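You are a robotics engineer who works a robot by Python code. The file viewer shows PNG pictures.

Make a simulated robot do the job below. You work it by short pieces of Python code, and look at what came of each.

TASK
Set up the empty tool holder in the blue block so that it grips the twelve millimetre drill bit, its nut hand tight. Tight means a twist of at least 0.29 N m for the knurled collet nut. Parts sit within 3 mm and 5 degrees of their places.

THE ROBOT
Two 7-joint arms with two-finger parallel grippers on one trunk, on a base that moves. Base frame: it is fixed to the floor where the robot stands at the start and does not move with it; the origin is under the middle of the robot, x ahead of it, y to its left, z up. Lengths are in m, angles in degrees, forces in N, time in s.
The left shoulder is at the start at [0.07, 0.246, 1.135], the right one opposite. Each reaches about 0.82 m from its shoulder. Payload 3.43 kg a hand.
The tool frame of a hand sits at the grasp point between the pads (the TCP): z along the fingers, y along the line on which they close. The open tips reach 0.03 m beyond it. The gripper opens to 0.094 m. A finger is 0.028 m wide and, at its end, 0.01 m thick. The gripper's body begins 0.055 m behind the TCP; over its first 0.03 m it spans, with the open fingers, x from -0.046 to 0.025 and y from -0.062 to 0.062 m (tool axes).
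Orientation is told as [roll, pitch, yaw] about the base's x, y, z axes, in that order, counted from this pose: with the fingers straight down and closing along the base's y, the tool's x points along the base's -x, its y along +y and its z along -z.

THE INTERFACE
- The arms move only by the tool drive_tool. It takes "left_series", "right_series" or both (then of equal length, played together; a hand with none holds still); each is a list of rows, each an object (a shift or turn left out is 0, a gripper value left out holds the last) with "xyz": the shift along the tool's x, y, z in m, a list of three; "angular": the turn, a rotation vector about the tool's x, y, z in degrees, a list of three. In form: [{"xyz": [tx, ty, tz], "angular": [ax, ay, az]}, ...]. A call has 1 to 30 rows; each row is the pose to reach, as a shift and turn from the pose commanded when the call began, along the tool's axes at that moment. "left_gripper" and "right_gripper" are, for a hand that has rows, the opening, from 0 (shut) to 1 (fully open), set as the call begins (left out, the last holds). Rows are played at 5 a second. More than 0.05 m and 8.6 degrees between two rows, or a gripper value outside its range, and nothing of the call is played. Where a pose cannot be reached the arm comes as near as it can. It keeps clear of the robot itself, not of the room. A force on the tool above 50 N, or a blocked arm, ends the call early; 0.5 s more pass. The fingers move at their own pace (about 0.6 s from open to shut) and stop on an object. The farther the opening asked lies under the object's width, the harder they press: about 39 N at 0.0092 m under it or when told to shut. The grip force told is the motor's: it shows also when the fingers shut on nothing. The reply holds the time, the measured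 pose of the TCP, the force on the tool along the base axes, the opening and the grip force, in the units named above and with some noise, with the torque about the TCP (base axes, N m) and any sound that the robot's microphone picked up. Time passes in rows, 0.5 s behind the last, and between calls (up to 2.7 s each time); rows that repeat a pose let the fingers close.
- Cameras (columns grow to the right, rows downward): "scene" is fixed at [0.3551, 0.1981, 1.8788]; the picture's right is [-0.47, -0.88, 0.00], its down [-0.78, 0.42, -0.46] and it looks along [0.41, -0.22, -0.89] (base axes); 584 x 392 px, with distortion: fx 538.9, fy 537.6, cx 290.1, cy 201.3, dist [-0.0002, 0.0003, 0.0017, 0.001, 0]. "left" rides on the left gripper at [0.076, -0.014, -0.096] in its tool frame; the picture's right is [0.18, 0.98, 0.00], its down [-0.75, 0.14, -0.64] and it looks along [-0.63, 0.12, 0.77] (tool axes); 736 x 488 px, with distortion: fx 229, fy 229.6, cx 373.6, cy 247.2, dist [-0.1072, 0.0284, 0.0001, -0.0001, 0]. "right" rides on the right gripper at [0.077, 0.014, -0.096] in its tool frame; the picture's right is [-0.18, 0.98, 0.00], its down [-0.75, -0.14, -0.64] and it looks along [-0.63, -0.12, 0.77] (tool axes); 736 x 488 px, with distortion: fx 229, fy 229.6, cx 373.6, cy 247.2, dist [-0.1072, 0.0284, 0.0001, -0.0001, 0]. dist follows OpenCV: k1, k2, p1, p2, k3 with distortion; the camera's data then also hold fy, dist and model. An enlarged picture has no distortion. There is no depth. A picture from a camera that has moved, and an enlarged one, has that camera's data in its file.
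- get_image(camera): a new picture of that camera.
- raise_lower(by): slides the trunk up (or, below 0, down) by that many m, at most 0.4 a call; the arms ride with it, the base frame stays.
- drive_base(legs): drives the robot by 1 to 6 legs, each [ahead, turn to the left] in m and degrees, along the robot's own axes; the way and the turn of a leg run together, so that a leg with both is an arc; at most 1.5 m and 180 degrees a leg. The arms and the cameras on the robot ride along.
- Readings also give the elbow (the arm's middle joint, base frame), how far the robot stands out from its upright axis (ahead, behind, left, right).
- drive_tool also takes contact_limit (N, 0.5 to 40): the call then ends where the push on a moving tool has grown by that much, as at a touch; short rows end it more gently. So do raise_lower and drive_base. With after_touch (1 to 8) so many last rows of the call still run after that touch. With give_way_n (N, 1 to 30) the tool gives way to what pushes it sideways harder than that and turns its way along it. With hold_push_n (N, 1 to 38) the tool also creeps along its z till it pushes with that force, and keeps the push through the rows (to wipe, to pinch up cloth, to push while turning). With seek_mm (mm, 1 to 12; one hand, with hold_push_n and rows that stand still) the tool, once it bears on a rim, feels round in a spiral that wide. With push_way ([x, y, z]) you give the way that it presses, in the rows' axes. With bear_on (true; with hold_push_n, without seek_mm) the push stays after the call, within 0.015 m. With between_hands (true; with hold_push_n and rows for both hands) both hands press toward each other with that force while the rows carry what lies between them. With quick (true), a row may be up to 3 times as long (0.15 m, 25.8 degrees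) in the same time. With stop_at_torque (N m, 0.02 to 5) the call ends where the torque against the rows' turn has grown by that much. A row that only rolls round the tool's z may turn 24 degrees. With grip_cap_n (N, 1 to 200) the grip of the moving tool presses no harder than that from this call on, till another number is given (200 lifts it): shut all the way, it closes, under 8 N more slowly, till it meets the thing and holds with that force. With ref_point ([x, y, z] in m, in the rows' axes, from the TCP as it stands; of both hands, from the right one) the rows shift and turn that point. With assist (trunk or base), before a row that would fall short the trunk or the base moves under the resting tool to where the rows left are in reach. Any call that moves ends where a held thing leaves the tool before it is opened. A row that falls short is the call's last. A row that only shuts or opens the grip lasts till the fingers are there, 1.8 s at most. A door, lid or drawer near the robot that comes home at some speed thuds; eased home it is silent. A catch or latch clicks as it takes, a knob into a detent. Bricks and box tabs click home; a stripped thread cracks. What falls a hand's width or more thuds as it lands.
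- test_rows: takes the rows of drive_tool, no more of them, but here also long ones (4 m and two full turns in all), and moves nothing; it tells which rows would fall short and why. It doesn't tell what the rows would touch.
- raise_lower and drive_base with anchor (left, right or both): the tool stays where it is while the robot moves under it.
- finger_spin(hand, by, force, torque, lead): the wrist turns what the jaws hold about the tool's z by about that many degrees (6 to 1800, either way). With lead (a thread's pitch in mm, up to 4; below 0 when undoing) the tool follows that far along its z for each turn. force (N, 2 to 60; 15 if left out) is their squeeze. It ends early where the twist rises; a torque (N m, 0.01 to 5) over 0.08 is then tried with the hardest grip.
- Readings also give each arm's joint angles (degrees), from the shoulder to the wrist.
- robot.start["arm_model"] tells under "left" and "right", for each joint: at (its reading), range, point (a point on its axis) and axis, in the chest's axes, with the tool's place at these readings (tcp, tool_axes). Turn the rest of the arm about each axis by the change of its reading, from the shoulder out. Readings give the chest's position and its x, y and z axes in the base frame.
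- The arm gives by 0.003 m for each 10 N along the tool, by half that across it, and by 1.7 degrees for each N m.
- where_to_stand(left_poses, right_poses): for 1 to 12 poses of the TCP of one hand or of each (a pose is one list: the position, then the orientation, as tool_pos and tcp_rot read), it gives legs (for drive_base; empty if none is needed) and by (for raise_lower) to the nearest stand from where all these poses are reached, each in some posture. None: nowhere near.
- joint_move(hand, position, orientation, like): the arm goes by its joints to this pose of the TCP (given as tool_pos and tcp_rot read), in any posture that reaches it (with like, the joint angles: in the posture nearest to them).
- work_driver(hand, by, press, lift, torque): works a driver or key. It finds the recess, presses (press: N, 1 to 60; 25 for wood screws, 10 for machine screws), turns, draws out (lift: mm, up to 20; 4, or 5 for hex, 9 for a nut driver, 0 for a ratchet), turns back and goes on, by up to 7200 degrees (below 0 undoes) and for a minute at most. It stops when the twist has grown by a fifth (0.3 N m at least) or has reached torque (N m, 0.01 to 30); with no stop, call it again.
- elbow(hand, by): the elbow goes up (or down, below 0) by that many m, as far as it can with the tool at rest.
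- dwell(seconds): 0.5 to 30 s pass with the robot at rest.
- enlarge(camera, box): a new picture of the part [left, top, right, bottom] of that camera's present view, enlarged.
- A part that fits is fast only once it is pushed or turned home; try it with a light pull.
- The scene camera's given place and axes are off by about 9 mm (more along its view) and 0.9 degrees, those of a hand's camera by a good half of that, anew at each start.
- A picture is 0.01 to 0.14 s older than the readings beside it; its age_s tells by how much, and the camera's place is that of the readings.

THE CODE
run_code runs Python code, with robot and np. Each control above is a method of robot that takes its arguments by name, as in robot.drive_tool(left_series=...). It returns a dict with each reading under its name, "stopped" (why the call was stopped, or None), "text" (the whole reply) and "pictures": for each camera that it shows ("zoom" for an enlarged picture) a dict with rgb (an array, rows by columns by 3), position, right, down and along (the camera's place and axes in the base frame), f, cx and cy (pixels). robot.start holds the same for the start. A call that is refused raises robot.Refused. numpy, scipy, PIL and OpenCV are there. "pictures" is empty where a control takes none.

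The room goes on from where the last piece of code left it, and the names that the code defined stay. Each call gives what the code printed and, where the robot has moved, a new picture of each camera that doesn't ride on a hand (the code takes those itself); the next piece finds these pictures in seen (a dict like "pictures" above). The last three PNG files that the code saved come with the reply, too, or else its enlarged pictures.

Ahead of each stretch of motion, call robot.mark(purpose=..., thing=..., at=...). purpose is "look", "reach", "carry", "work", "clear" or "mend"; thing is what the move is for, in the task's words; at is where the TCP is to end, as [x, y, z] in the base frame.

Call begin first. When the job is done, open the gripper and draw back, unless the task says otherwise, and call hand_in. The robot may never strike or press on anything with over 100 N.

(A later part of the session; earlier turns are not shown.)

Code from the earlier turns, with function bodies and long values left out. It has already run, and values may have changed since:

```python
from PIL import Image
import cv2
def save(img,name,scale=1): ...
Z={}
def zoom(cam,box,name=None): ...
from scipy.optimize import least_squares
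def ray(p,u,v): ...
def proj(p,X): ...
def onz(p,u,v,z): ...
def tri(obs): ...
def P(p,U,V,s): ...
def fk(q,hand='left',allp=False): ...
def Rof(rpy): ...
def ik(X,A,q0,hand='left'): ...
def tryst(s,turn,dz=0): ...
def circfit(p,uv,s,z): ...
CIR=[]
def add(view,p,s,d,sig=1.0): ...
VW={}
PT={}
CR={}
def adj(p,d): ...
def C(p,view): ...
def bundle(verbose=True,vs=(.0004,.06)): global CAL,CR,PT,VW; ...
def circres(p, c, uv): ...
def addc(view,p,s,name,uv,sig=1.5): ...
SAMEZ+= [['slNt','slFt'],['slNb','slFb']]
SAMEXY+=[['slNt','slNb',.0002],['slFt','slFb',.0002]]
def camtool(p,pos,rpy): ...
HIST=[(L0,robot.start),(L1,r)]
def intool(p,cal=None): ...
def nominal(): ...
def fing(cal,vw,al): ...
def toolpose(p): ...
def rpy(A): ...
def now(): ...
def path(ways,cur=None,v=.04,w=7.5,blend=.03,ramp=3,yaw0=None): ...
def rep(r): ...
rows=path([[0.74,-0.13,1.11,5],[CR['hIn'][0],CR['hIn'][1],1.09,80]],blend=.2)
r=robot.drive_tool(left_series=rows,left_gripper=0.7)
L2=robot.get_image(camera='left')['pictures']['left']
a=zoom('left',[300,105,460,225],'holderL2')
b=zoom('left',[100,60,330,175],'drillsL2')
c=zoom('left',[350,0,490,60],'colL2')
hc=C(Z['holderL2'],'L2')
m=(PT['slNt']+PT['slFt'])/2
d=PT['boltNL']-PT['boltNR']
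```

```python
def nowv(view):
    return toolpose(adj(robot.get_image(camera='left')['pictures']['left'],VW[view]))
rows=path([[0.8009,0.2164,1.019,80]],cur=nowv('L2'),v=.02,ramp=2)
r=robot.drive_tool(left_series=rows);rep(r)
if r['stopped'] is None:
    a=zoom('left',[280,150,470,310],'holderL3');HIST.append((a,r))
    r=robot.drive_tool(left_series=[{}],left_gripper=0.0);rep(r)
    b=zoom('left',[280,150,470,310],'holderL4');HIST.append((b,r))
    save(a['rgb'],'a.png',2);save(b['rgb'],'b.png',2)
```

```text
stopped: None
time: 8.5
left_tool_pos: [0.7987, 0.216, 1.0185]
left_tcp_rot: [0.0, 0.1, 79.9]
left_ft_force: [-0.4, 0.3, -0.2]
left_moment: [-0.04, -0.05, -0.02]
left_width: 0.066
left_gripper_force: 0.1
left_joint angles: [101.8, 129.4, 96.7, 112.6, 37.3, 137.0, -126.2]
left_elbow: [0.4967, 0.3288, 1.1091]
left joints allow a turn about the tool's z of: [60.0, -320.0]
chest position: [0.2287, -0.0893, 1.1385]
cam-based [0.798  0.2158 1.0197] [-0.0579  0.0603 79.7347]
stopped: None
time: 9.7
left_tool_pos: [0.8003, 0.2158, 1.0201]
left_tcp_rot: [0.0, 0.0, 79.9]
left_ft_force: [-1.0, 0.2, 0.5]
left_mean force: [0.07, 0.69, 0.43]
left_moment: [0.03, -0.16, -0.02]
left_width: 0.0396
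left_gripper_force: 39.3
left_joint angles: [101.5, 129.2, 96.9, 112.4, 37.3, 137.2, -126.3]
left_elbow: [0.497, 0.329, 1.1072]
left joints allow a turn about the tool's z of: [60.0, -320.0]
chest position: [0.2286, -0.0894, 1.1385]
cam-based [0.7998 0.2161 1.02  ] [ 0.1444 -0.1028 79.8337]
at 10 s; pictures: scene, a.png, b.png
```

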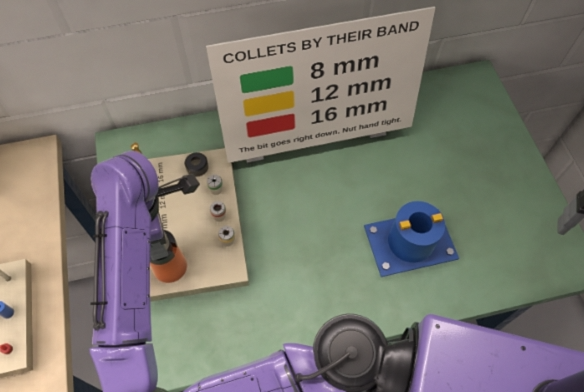

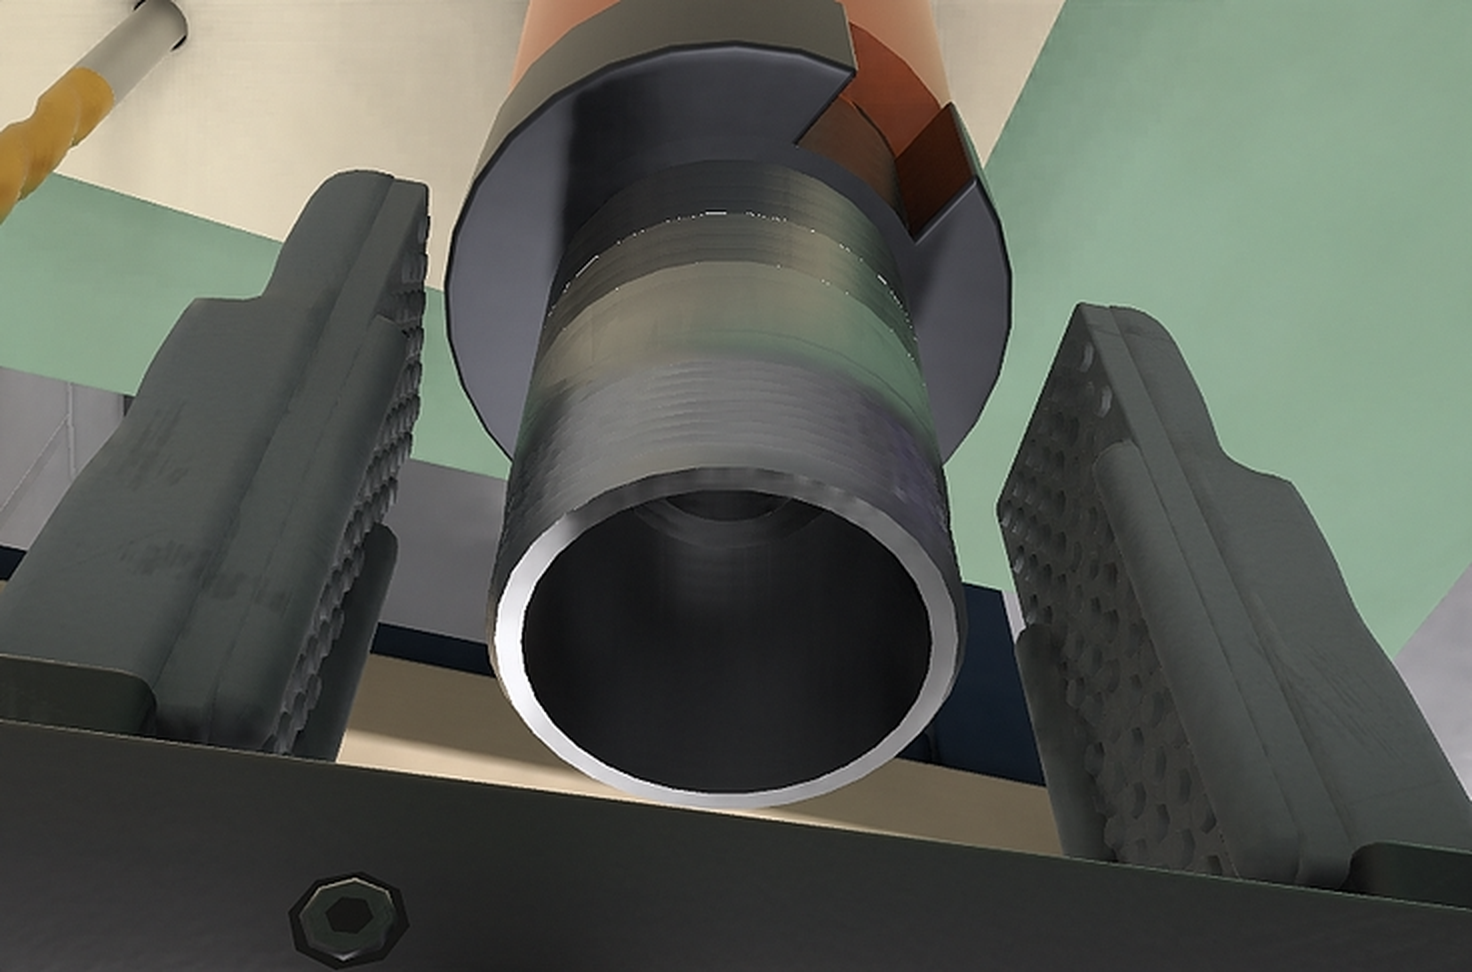

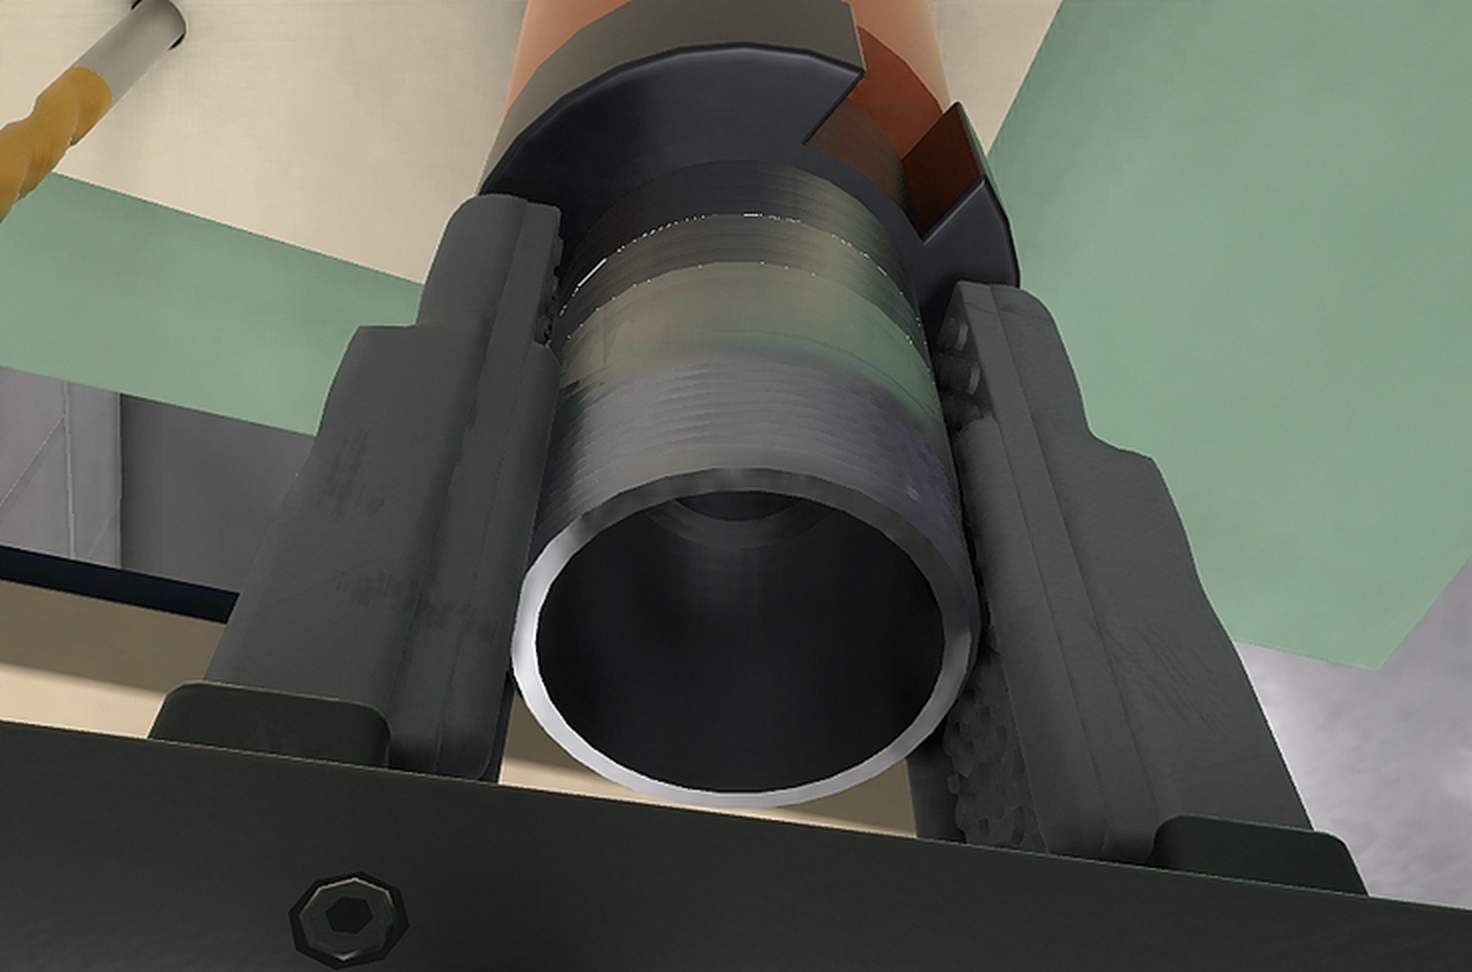

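```python
from scipy.ndimage import map_coordinates,gaussian_filter
def edges(p,c,arcs=((0,360),),n=48,win=8,sign=0,minc=4):
    """p: calibrated picture; c=[x,y,z,r]; returns edge pixels near the circle"""
    im=gaussian_filter(p['rgb'].astype(float),(1,1,0));out=[]
    th=np.concatenate([np.linspace(a,b,max(3,int(n*(b-a)/360)),endpoint=False) for a,b in arcs])
    for t in np.radians(th):
        e=np.array([np.cos(t),np.sin(t),0]);u=proj(p,c[:3]+c[3]*e)[0];tg=proj(p,c[:3]+c[3]*(e+.01*np.array([-e[1],e[0],0])))[0]-u
        nn=np.array([tg[1],-tg[0]]);nn/=np.linalg.norm(nn)
        if nn@(proj(p,c[:3]+1.05*c[3]*e)[0]-u)<0: nn=-nn
        s=np.arange(-win,win+.01,.25);q=u+np.outer(s,nn)
        if q.min()<1 or q[:,0].max()>im.shape[1]-2 or q[:,1].max()>im.shape[0]-2: continue
        pr=np.stack([map_coordinates(im[...,k],[q[:,1],q[:,0]],order=3,prefilter=False) for k in range(3)],1);g=np.gradient(pr,axis=0)*4
        g=np.linalg.norm(g,axis=1) if sign==0 else sign*g.sum(1)/1.7
        i=np.argmax(g)
        if 0<i<len(s)-1 and g[i]>minc: out.append(q[i])
    return np.array(out)
def fitc(obs,c0,free=(0,1,2,3),fs=.7):
    c0=np.array(c0,float);free=list(free)
    def f(x):
        c=c0.copy();c[free]=x;return np.concatenate([circres(p,c,uv) for p,uv in obs])
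    s=least_squares(f,c0[free],x_scale=.001);s=least_squares(f,s.x,x_scale=.001,loss='cauchy',f_scale=fs);c=c0.copy();c[free]=s.x
    return c,round(float(np.median(np.abs(s.fun))),2),len(s.fun)
def px(uv,s): return (np.array(uv,float)+.5)/s-.5
for nm,pts in (('holderL3',[(521,640),(726,488),(932,640),(726,793)]),('holderL4',[(536,640),(740,489),(945,642),(740,793)])):
    p=intool(Z[nm]);c,*_=fitc([(p,px(pts,2))],[0,0,-.017,.0164],(0,1,2));e_=edges(p,c,win=4,sign=1)
    print(nm,fitc([(p,e_)],c,(0,1,2)))
    if nm=='holderL3': CIR.append(('L3',Z[nm],'hIn',e_[::4],1.))
add('L3',Z['holderL3'],2,{'slNt':(977,177),'slFt':(857,72),'slNb':(951,102)},1)
p=intool(Z['holderL4']);a_=onz(*P(p,985,177,2),.036);b_=onz(*P(p,864,72,2),.036);m=(a_+b_)/2;print(a_,b_,np.degrees(np.arctan2(*(a_-b_)[[0,1]])))
rows=path([[0.8009,0.2164,1.165,80],[0.76,-0.08,1.14,95],[0.625,-0.2507,1.10,103.7]],blend=[.035,.15]);print(len(rows),robot.test_rows(left_series=rows)['text'])
```

```text
holderL3 (array([ 0.0001, -0.0012, -0.0167,  0.0164]), 0.1, 48)
holderL4 (array([-0.    , -0.    , -0.0164,  0.0164]), 0.09, 48)
[0.0225 0.0213 0.036 ] [0.0304 0.0066 0.036 ] -28.22053018086598
19 left hand would fall short: row 11, 12, 13 (row 11: joint 3, 6 at its end (1 is at the shoulder); short by 0.02 m and 1.0 degrees; another posture of the arm reaches the last pose; with assist the robot looks for a place from which the rows are in reach)
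at 10 s; pictures: scene
```

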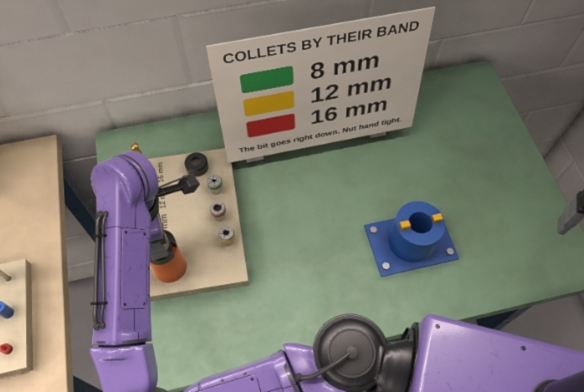

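```python
cur=(np.array([0.8,0.2162,1.02]),Rof([0,0,79.85]))
for w in ([[0.8006,0.2164,1.15,80],[0.80,-0.09,1.10,95],[0.625,-0.2507,1.10,103.3]],[[0.8006,0.2164,1.15,80],[0.78,-0.10,1.09,95],[0.625,-0.2507,1.10,103.3]]):
    rows=path(w,cur=cur,blend=[.03,.15]);print(len(rows),robot.test_rows(left_series=rows)['text'])
```

```text
19 every row is in reach
19 every row is in reach
at 10 s; pictures: scene
```

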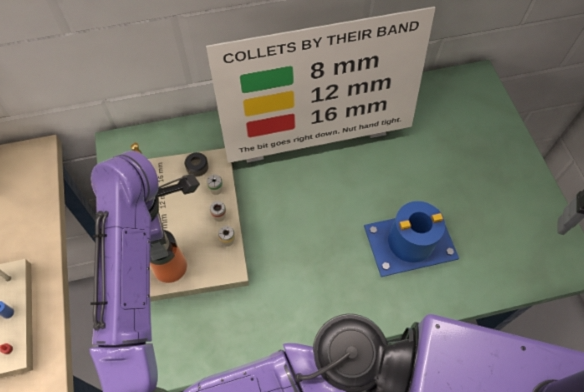

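```python
robot.mark(purpose='carry',thing='tool holder',at=[0.625,-0.2507,0.992])
rows=path([[0.8006,0.2164,1.15,80],[0.80,-0.09,1.10,95],[0.625,-0.2507,1.10,103.3]],cur=cur,blend=[.03,.15],v=.036,ramp=4)
r=robot.drive_tool(left_series=rows);rep(r)
L5=robot.get_image(camera='left')['pictures']['left'];HIST.append((L5,r))
a=zoom('left',[240,80,520,310],'L5');b=zoom('right',[440,40,736,300],'R5')
save(a['rgb'],'a.png',2);save(b['rgb'],'b.png',2)
```

```text
stopped: None
time: 15.4
left_tool_pos: [0.6264, -0.2517, 1.1005]
left_tcp_rot: [0.3, -0.2, 103.3]
left_ft_force: [0.0, 0.1, -9.6]
left_moment: [0.01, -0.03, 0.0]
left_width: 0.0396
left_gripper_force: 39.5
left_joint angles: [94.7, 47.7, 111.5, 117.5, 49.3, 142.9, -16.5]
left_elbow: [0.7395, 0.0371, 1.1663]
left joints allow a turn about the tool's z of: [160.0, -200.0]
chest position: [0.2297, -0.0902, 1.1388]
cam-based [ 0.6268 -0.2516  1.1009] [  0.3525  -0.2328 103.3738]
at 15 s; pictures: scene, a.png, b.png
```

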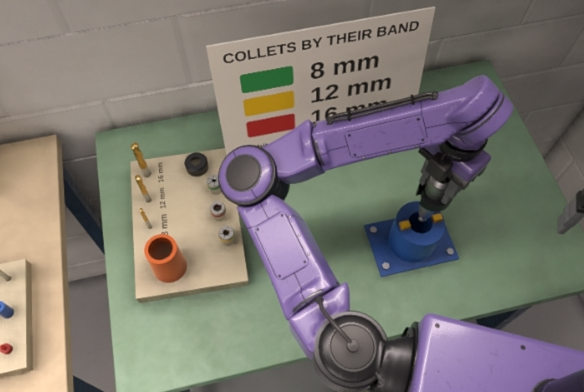

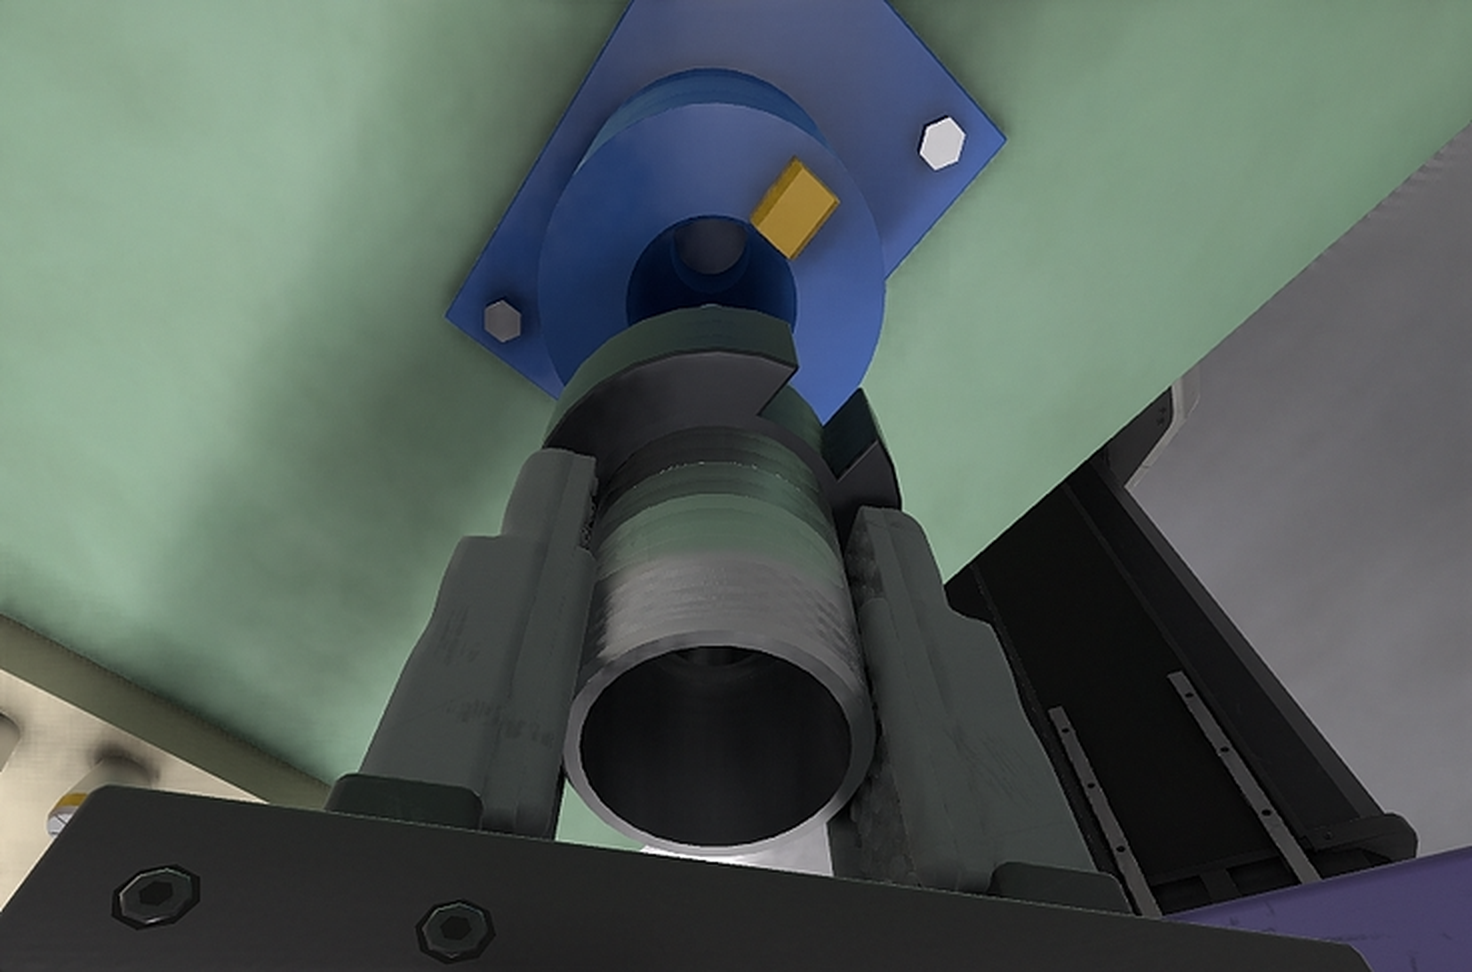

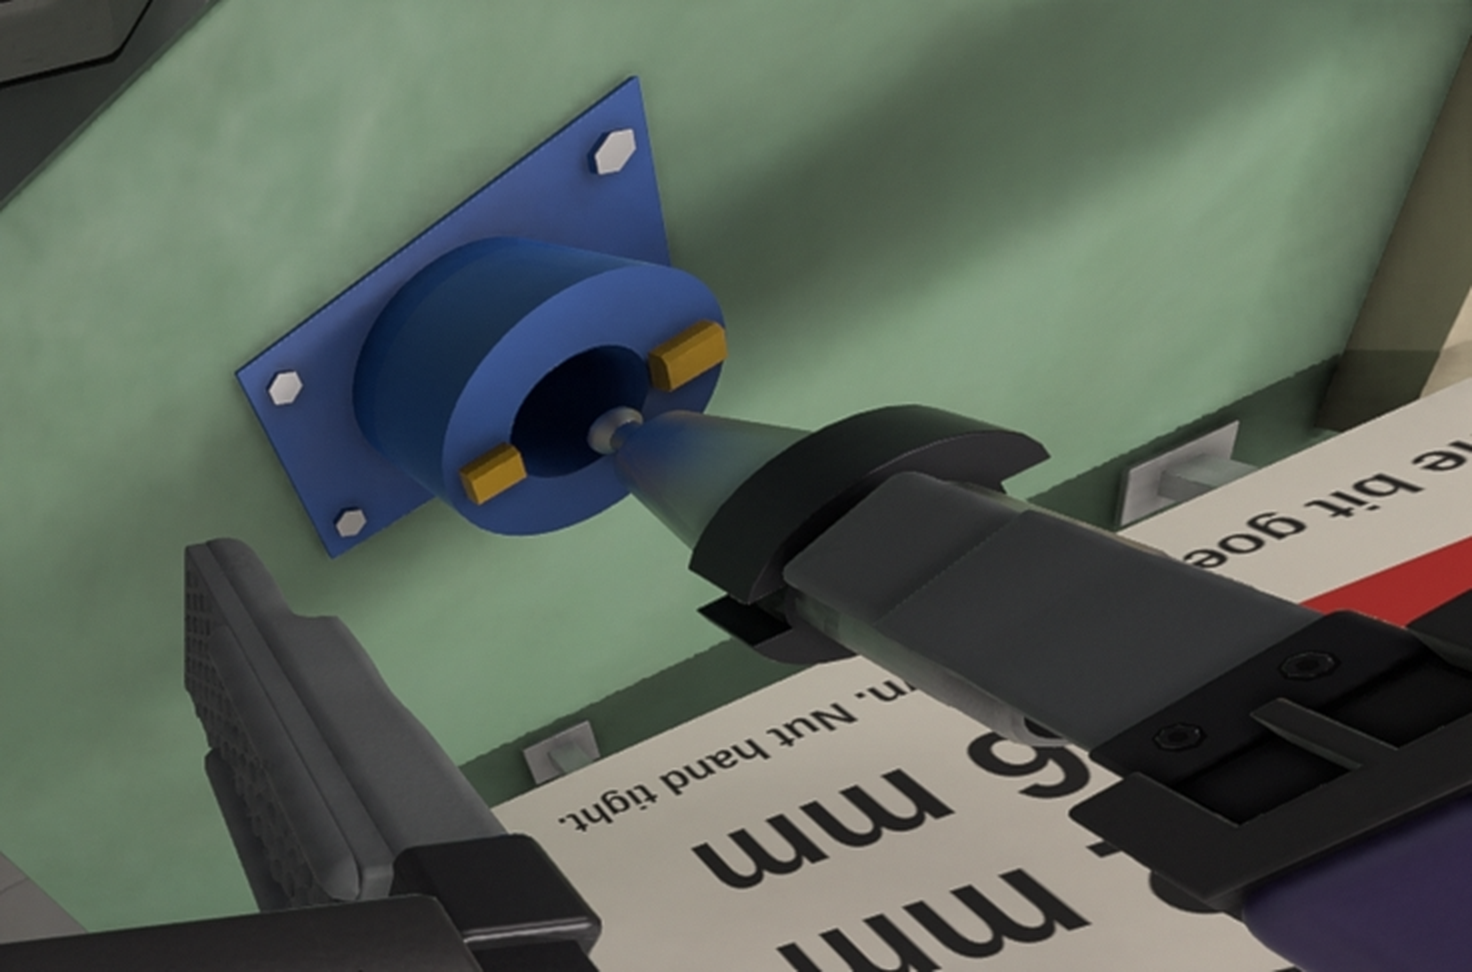

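```python
a=zoom('left',[280,40,470,190],'blockL5');save(a['rgb'],'a.png',2)
def blob(p,X,rad=.012):
    u=proj(p,X)[0];R_=int(np.linalg.norm(proj(p,X+[rad,0,0])[0]-u)/2+np.linalg.norm(proj(p,X+[0,rad,0])[0]-u)/2)+6
    im=p['rgb'].astype(float);x0,y0=int(u[0])-R_,int(u[1])-R_
    if x0<0 or y0<0: return None
    w=im[y0:y0+2*R_,x0:x0+2*R_,0];c=w[R_,R_];m=(w>(c+np.percentile(w,25))/2).astype(np.uint8)
    n,lab,st,ce=cv2.connectedComponentsWithStats(m);return ce[lab[R_,R_]]+[x0,y0],u
for k in ('boltNR','boltFL','boltFR'): print(k,blob(C(a,'L5'),PT[k]))
```

```text
boltNR (array([535.5775, 232.3611]), array([535.4531, 233.7757]))
boltFL (array([212.6295, 362.6393]), array([213.5131, 363.5122]))
boltFR (array([394.1511,  76.6029]), array([395.6551,  79.4775]))
at 15 s; pictures: a.png
```

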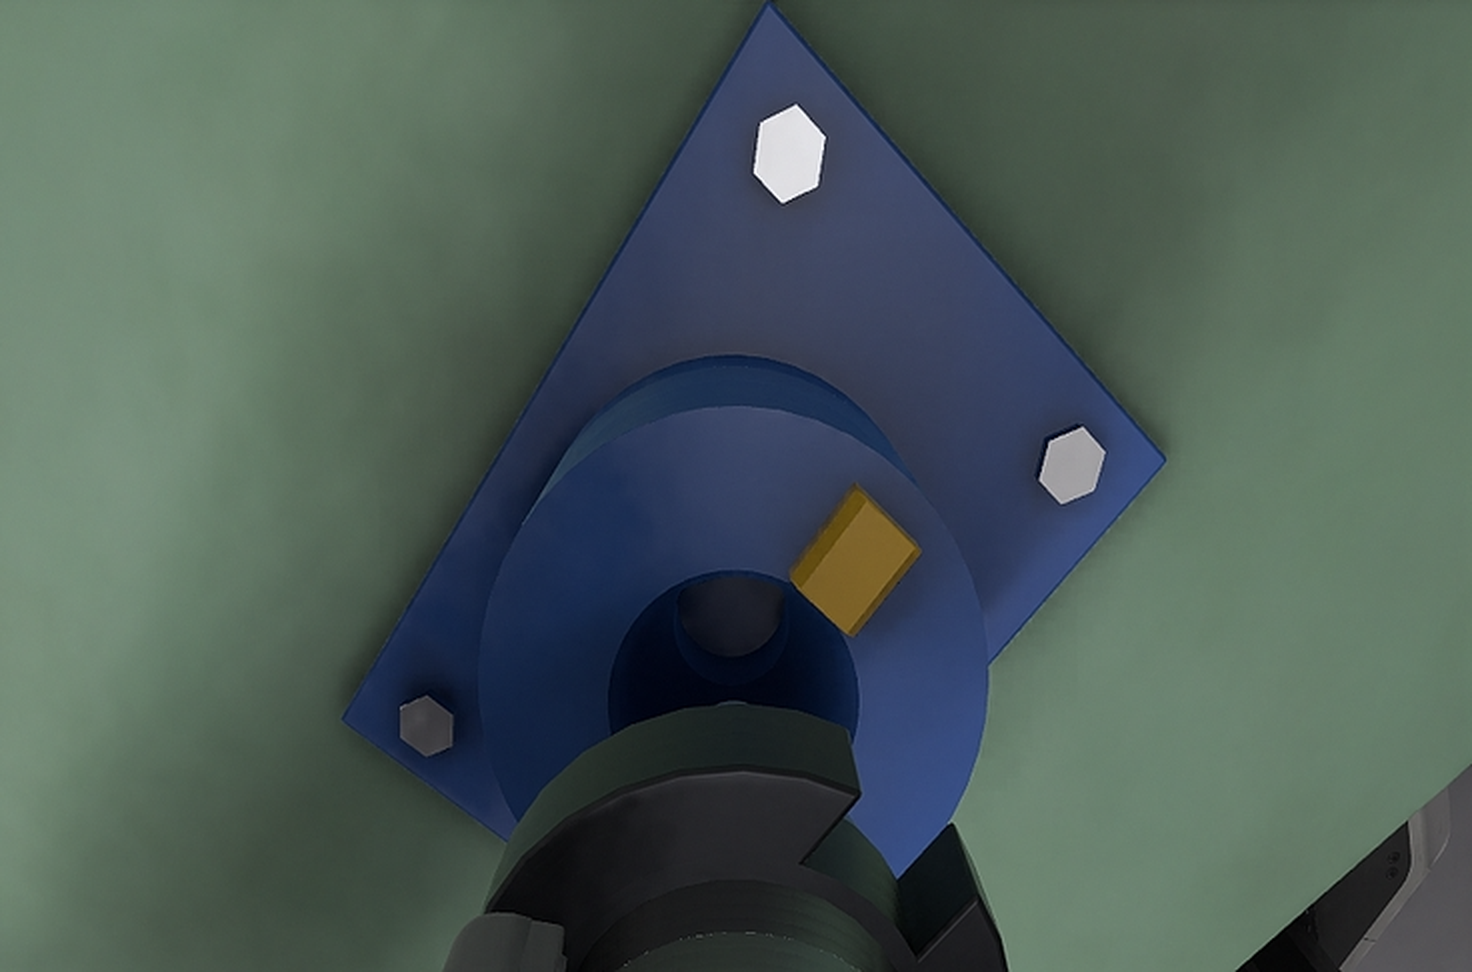

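```python
add('L5',Z['blockL5'],2,{'boltNR':(1071.6,465.2),'boltFL':(426,725.8),'boltFR':(789,154),'cornNR':(1166,460),'cornFL':(342,719),'keyR':(857,564,2)},.7)
CR['blk']=np.array([.625,-.2507,.9345,.048]);CR['bh']=np.array([.625,-.2507,.9345,.0235])
for v,nm in (('S','blockS'),('R0','blockR0'),('R1','blockR1'),('L1','blockL1'),('L5','blockL5')):
    p=C(Z[nm],v)
    for k in ('blk','bh'):
        arcs=((-65,40),(115,220)) if v!='L5' else ((-70,20),(180,225))
        e_=edges(p,CR[k],arcs,n=30,win=4,minc=2);res=circres(p,CR[k],e_);print(v,k,len(e_),np.round([res.mean(),res.std()],2));CIR.append((v,Z[nm],k,e_,1.))
SAMEZ.append(['blk','bh']);SAMEXY.append(['blk','bh',.00005])
bundle(False,vs=(.0007,.07))
for v in VW: print(v,np.round(VW[v][:3]*1000,2),np.round(np.degrees(VW[v][3:]),3))
X,A=nowv('L5');print(X,rpy(A))
p=intool(Z['L5']);c=np.array([0,0,-.0164,.0164]);print(fitc([(p,edges(p,c,win=4,sign=1))],c,(0,1,2)))
p=intool(Z['blockL5']);a_=onz(*P(p,976,896,2),.0365);b_=onz(*P(p,860,794,2),.0365);print(a_,b_,np.degrees(np.arctan2(*(a_-b_)[[0,1]])))
```

```text
S blk 16 [-0.44  0.58]
S bh 16 [-0.09  0.8 ]
R0 blk 15 [-0.5   0.09]
R0 bh 16 [0.06 0.14]
R1 blk 16 [-0.56  0.9 ]
R1 bh 16 [-0.03  0.87]
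L1 blk 16 [-0.52  0.16]
L1 bh 16 [0.03 0.34]
L5 blk 10 [1.05 1.86]
L5 bh 9 [2.18 1.6 ]
rms 0.3943172516999692
S [ 7.8066  2.1682 -6.3762] [0.5291 0.3933 0.0965] sd [1.95 1.7  1.48] [0.09 0.1  0.07]
L [-1.141   3.2968  2.6143] [ 0.0538  0.0549 -0.1936] sd [0.33 0.42 0.89] [0.07 0.07 0.07]
R [ 7.5116 -0.2316  4.524 ] [-0.0975  0.3645 -0.0097] sd [0.97 1.02 1.06] [0.09 0.11 0.1 ]
bh [ 0.6254 -0.251   0.9341  0.0236] [0.55 0.55 1.04 0.06]
blk [ 0.6254 -0.251   0.934   0.0478] [0.55 0.55 1.04 0.09]
hIn [0.8003 0.2163 1.0364 0.0164] [0.6  0.68 0.98 0.08]
L0 [0.12 0.02 0.07] [-0.006  0.025  0.022]
L1 [-0.22 -0.06 -0.23] [ 0.027 -0.048 -0.02 ]
L2 [ 0.55 -0.27 -0.23] [-0.004  0.033  0.009]
L3 [-1.13  0.49 -0.07] [ 0.003 -0.023 -0.015]
L5 [ 0.28 -0.11  0.44] [-0.015  0.01  -0.007]
R0 [-0.15 -0.61  0.54] [ 0.044 -0.03  -0.017]
R1 [ 0.42  0.6  -0.44] [-0.049  0.045  0.017]
[ 0.6265 -0.2516  1.1005] [  0.3587  -0.2468 103.3857]
(array([-0.0001, -0.    , -0.0161,  0.0164]), 0.05, 48)
[0.0223 0.0212 0.0365] [0.0302 0.0066 0.0365] -28.520999597714212
at 15 s; pictures: none, as the robot has not moved
```

```python
B=CR['bh'][:2].copy()
rows=path([[B[0],B[1],1.006,103.5]],cur=nowv('L5'),v=.022,ramp=2)
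r=robot.drive_tool(left_series=rows);rep(r)
a=zoom('left',[260,60,500,260],'L6');HIST.append((a,r));b=zoom('right',[490,80,700,220],'R6')
save(a['rgb'],'a.png',2);save(b['rgb'],'b.png',2)
```

```text
stopped: None
time: 17.1
left_tool_pos: [0.6257, -0.2511, 1.0044]
left_tcp_rot: [-0.1, 0.2, 103.4]
left_ft_force: [1.2, -0.5, -10.6]
left_moment: [-0.01, -0.01, 0.01]
left_width: 0.0396
left_gripper_force: 38.9
left_joint angles: [81.0, 51.1, 109.6, 124.4, 45.2, 130.0, -8.1]
left_elbow: [0.7384, 0.058, 1.1168]
left joints allow a turn about the tool's z of: [170.0, -200.0]
chest position: [0.2297, -0.0903, 1.1388]
cam-based [ 0.6262 -0.2501  1.0055] [ -0.0652   0.2885 103.3759]
at 17 s; pictures: scene, a.png, b.png
```

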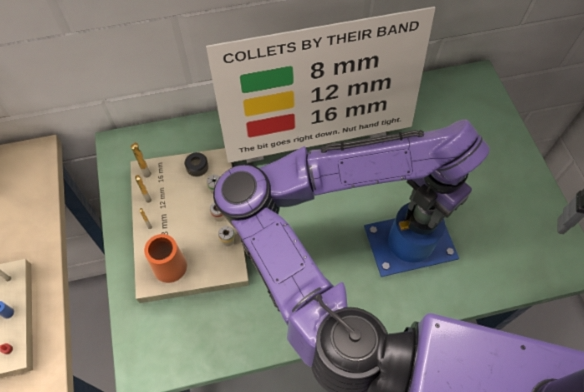

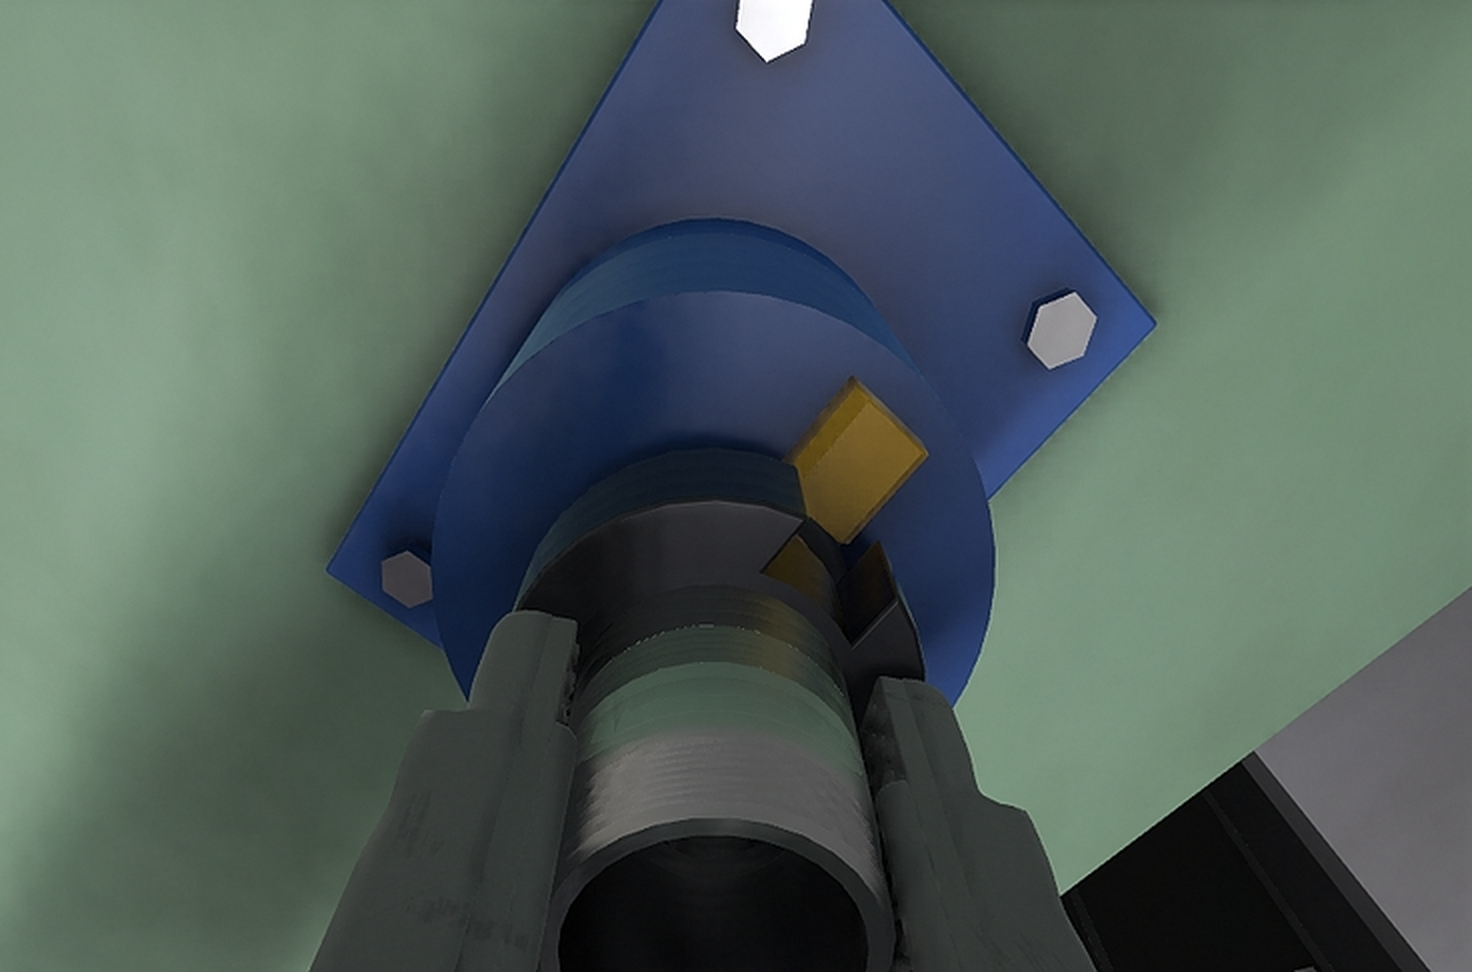

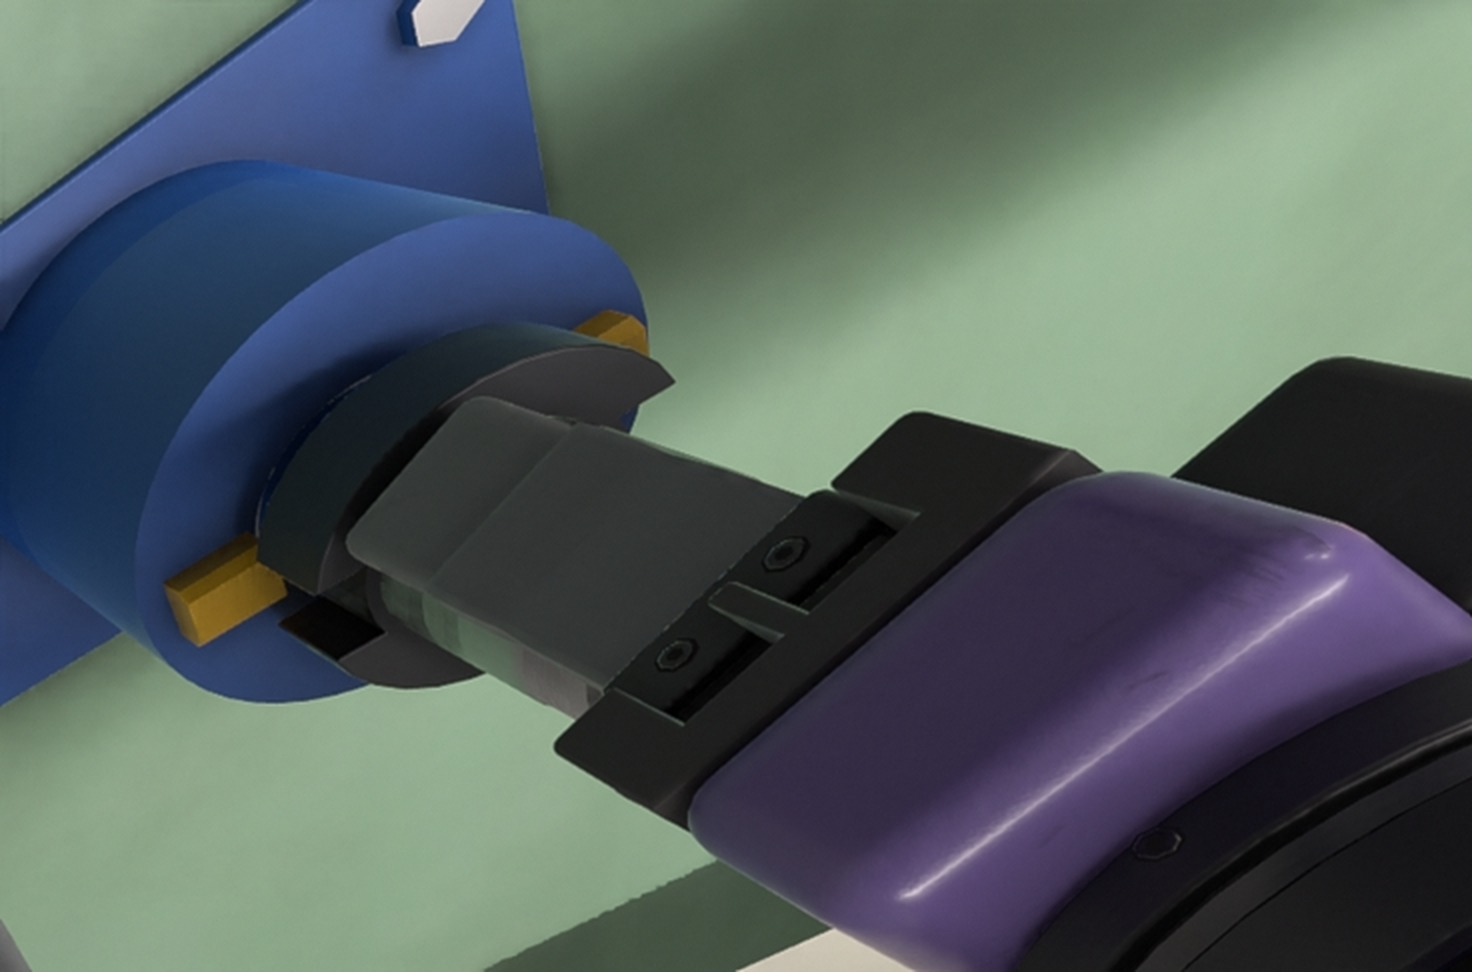

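```python
rows=[{'xyz':[0,0,z]} for z in (.004,.008,.011,.013,.015,.017,.019,.021)]
r=robot.drive_tool(left_series=rows,contact_limit=14);rep(r)
a=zoom('left',[250,40,510,290],'L7');HIST.append((a,r));b=zoom('right',[490,80,700,220],'R7')
save(a['rgb'],'a.png',2);save(b['rgb'],'b.png',2)
```

```text
stopped: stopped in row 8 (left hand): the force on the tool changed by as much as was asked; the commanded pose now lies on the row's line, as far along as the tool got
time: 19.3
left_tool_pos: [0.6251, -0.2504, 0.9926]
left_tcp_rot: [-0.1, 0.3, 103.4]
left_ft_force: [0.9, -0.7, -8.7]
left_moment: [-0.02, -0.05, 0.02]
left_width: 0.0396
left_gripper_force: 39.2
left_joint angles: [79.5, 51.3, 108.9, 124.7, 44.6, 128.1, -7.0]
left_elbow: [0.7377, 0.0592, 1.1101]
left joints allow a turn about the tool's z of: [170.0, -200.0]
chest position: [0.2297, -0.0902, 1.1387]
stopped in row 8 (left hand): the force on the tool changed by as much as was asked; the commanded pose now lies on the row's line, as far along as the tool got
cam-based [ 0.6252 -0.2514  0.9931] [  0.0694   0.1937 103.3623]
at 19 s; pictures: scene, a.png, b.png
```

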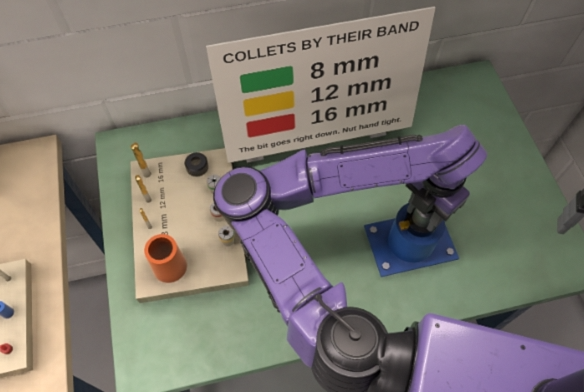

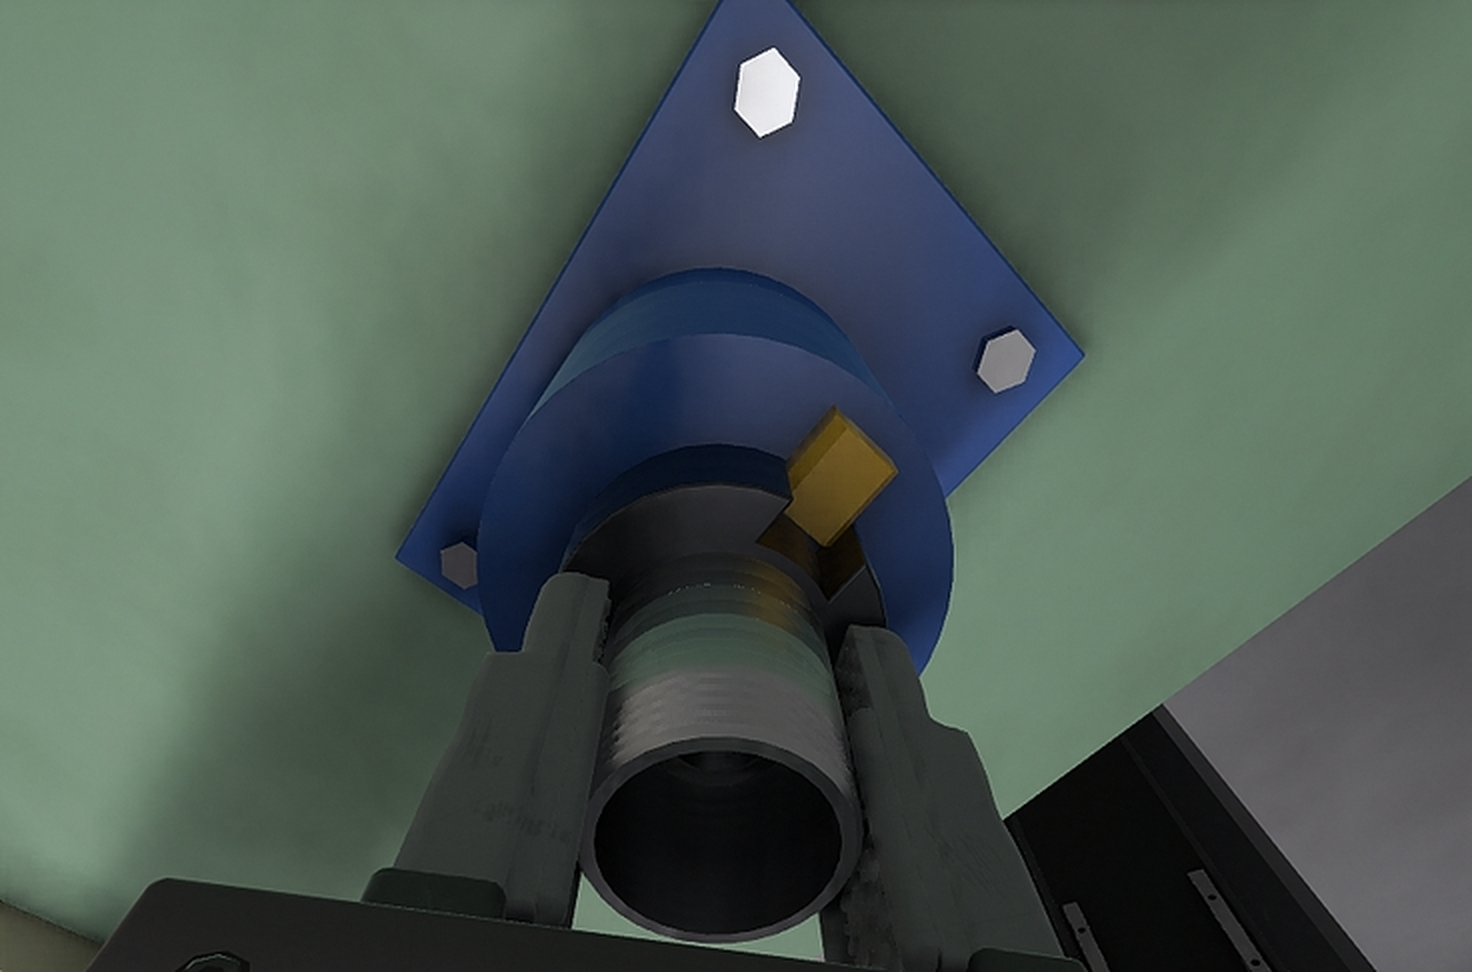

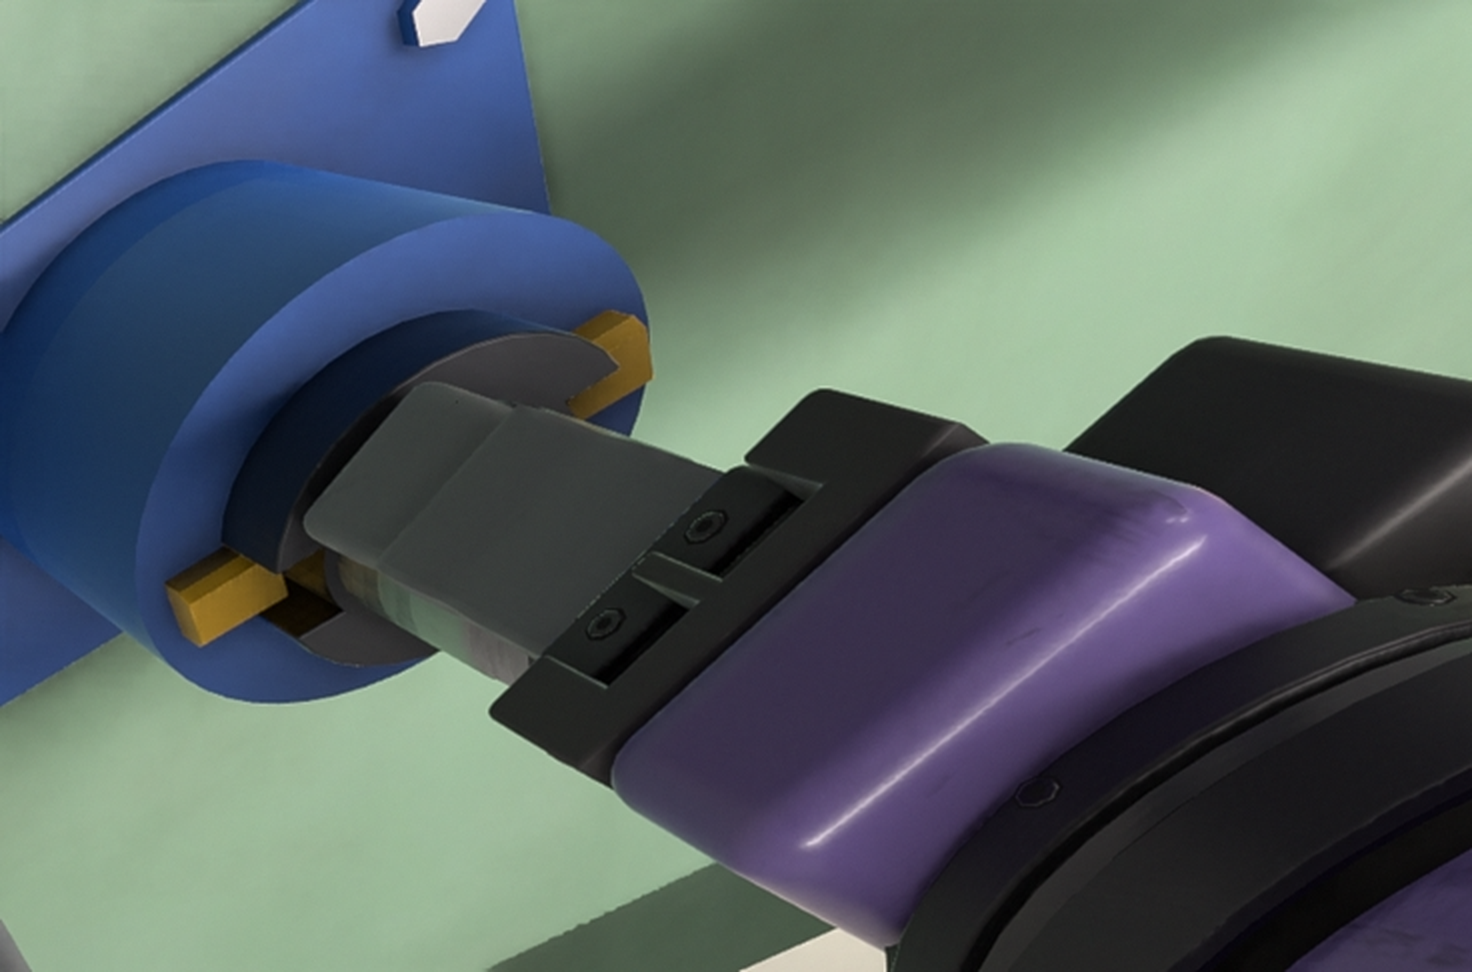

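```python
p=C(Z['L7'],'L7')
add('L7',Z['L7'],1,{k:blob(p,PT[k])[0] for k in ('boltNR','boltFR')},.7);add('L7',Z['L7'],2,{'cornNR':(1085,355),'cornFL':(395,557)},.7)
CIR.append(('L7',Z['L7'],'blk',edges(p,CR['blk'],((-170,30),),n=30,win=5,minc=2),1.))
bundle(False,vs=(.0007,.07));X,A=nowv('L7');print(X,rpy(A))
def draw(p,cs,name,s=2,crop=None,pts=None):
    im=np.ascontiguousarray(np.array(Image.fromarray(p['rgb']).resize((int(p['rgb'].shape[1]*s),int(p['rgb'].shape[0]*s)),Image.LANCZOS)))
    cols=[(255,0,0),(0,255,0),(0,255,255),(255,0,255),(0,0,255),(255,128,0)]
    for i,c in enumerate(cs):
        t=np.linspace(0,2*np.pi,48,endpoint=False);uv=(proj(p,np.array(c[:3])+c[3]*np.c_[np.cos(t),np.sin(t),0*t])+.5)*s-.5
        for u in uv: cv2.circle(im,(int(round(u[0])),int(round(u[1]))),1,cols[i%6],-1)
    if crop: im=im[crop[1]:crop[3],crop[0]:crop[2]]
    Image.fromarray(im).save(name)
y=PT['yel'];zt_=PT['trayNR'][2];print(y,zt_)
def colc(y): return [[*y[:2],y[2],.0142],[*y[:2],y[2]-.004,.0165],[*y[:2],y[2]-.010,.0162],[*y[:2],zt_,.012]]
draw(C(Z['collet'],'S'),colc(y),'a.png',5,(1100,900,2200,1900))
draw(C(Z['f2'],'L1'),colc(PT['red']),'b.png',6,(3300,150,4400,900))
```

```text
rms 0.39419565466800877
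S [ 7.8232  2.285  -6.573 ] [0.5397 0.3939 0.0905] sd [1.94 1.69 1.43] [0.09 0.1  0.07]
L [-1.1334  3.2888  2.6376] [ 0.0493  0.0463 -0.2126] sd [0.32 0.42 0.86] [0.07 0.07 0.07]
R [ 7.4627 -0.1845  4.5221] [-0.1027  0.3563 -0.0106] sd [0.95 1.01 1.02] [0.09 0.11 0.09]
bh [ 0.6255 -0.2512  0.934   0.0236] [0.45 0.49 0.94 0.06]
blk [ 0.6255 -0.2511  0.934   0.0479] [0.45 0.49 0.94 0.09]
hIn [0.8003 0.2163 1.0363 0.0164] [0.59 0.66 0.95 0.08]
[ 0.6252 -0.2511  0.9931] [  0.044    0.1732 103.385 ]
[0.7968 0.0899 0.9089] 0.867961138721182
at 19 s; pictures: a.png, b.png
```

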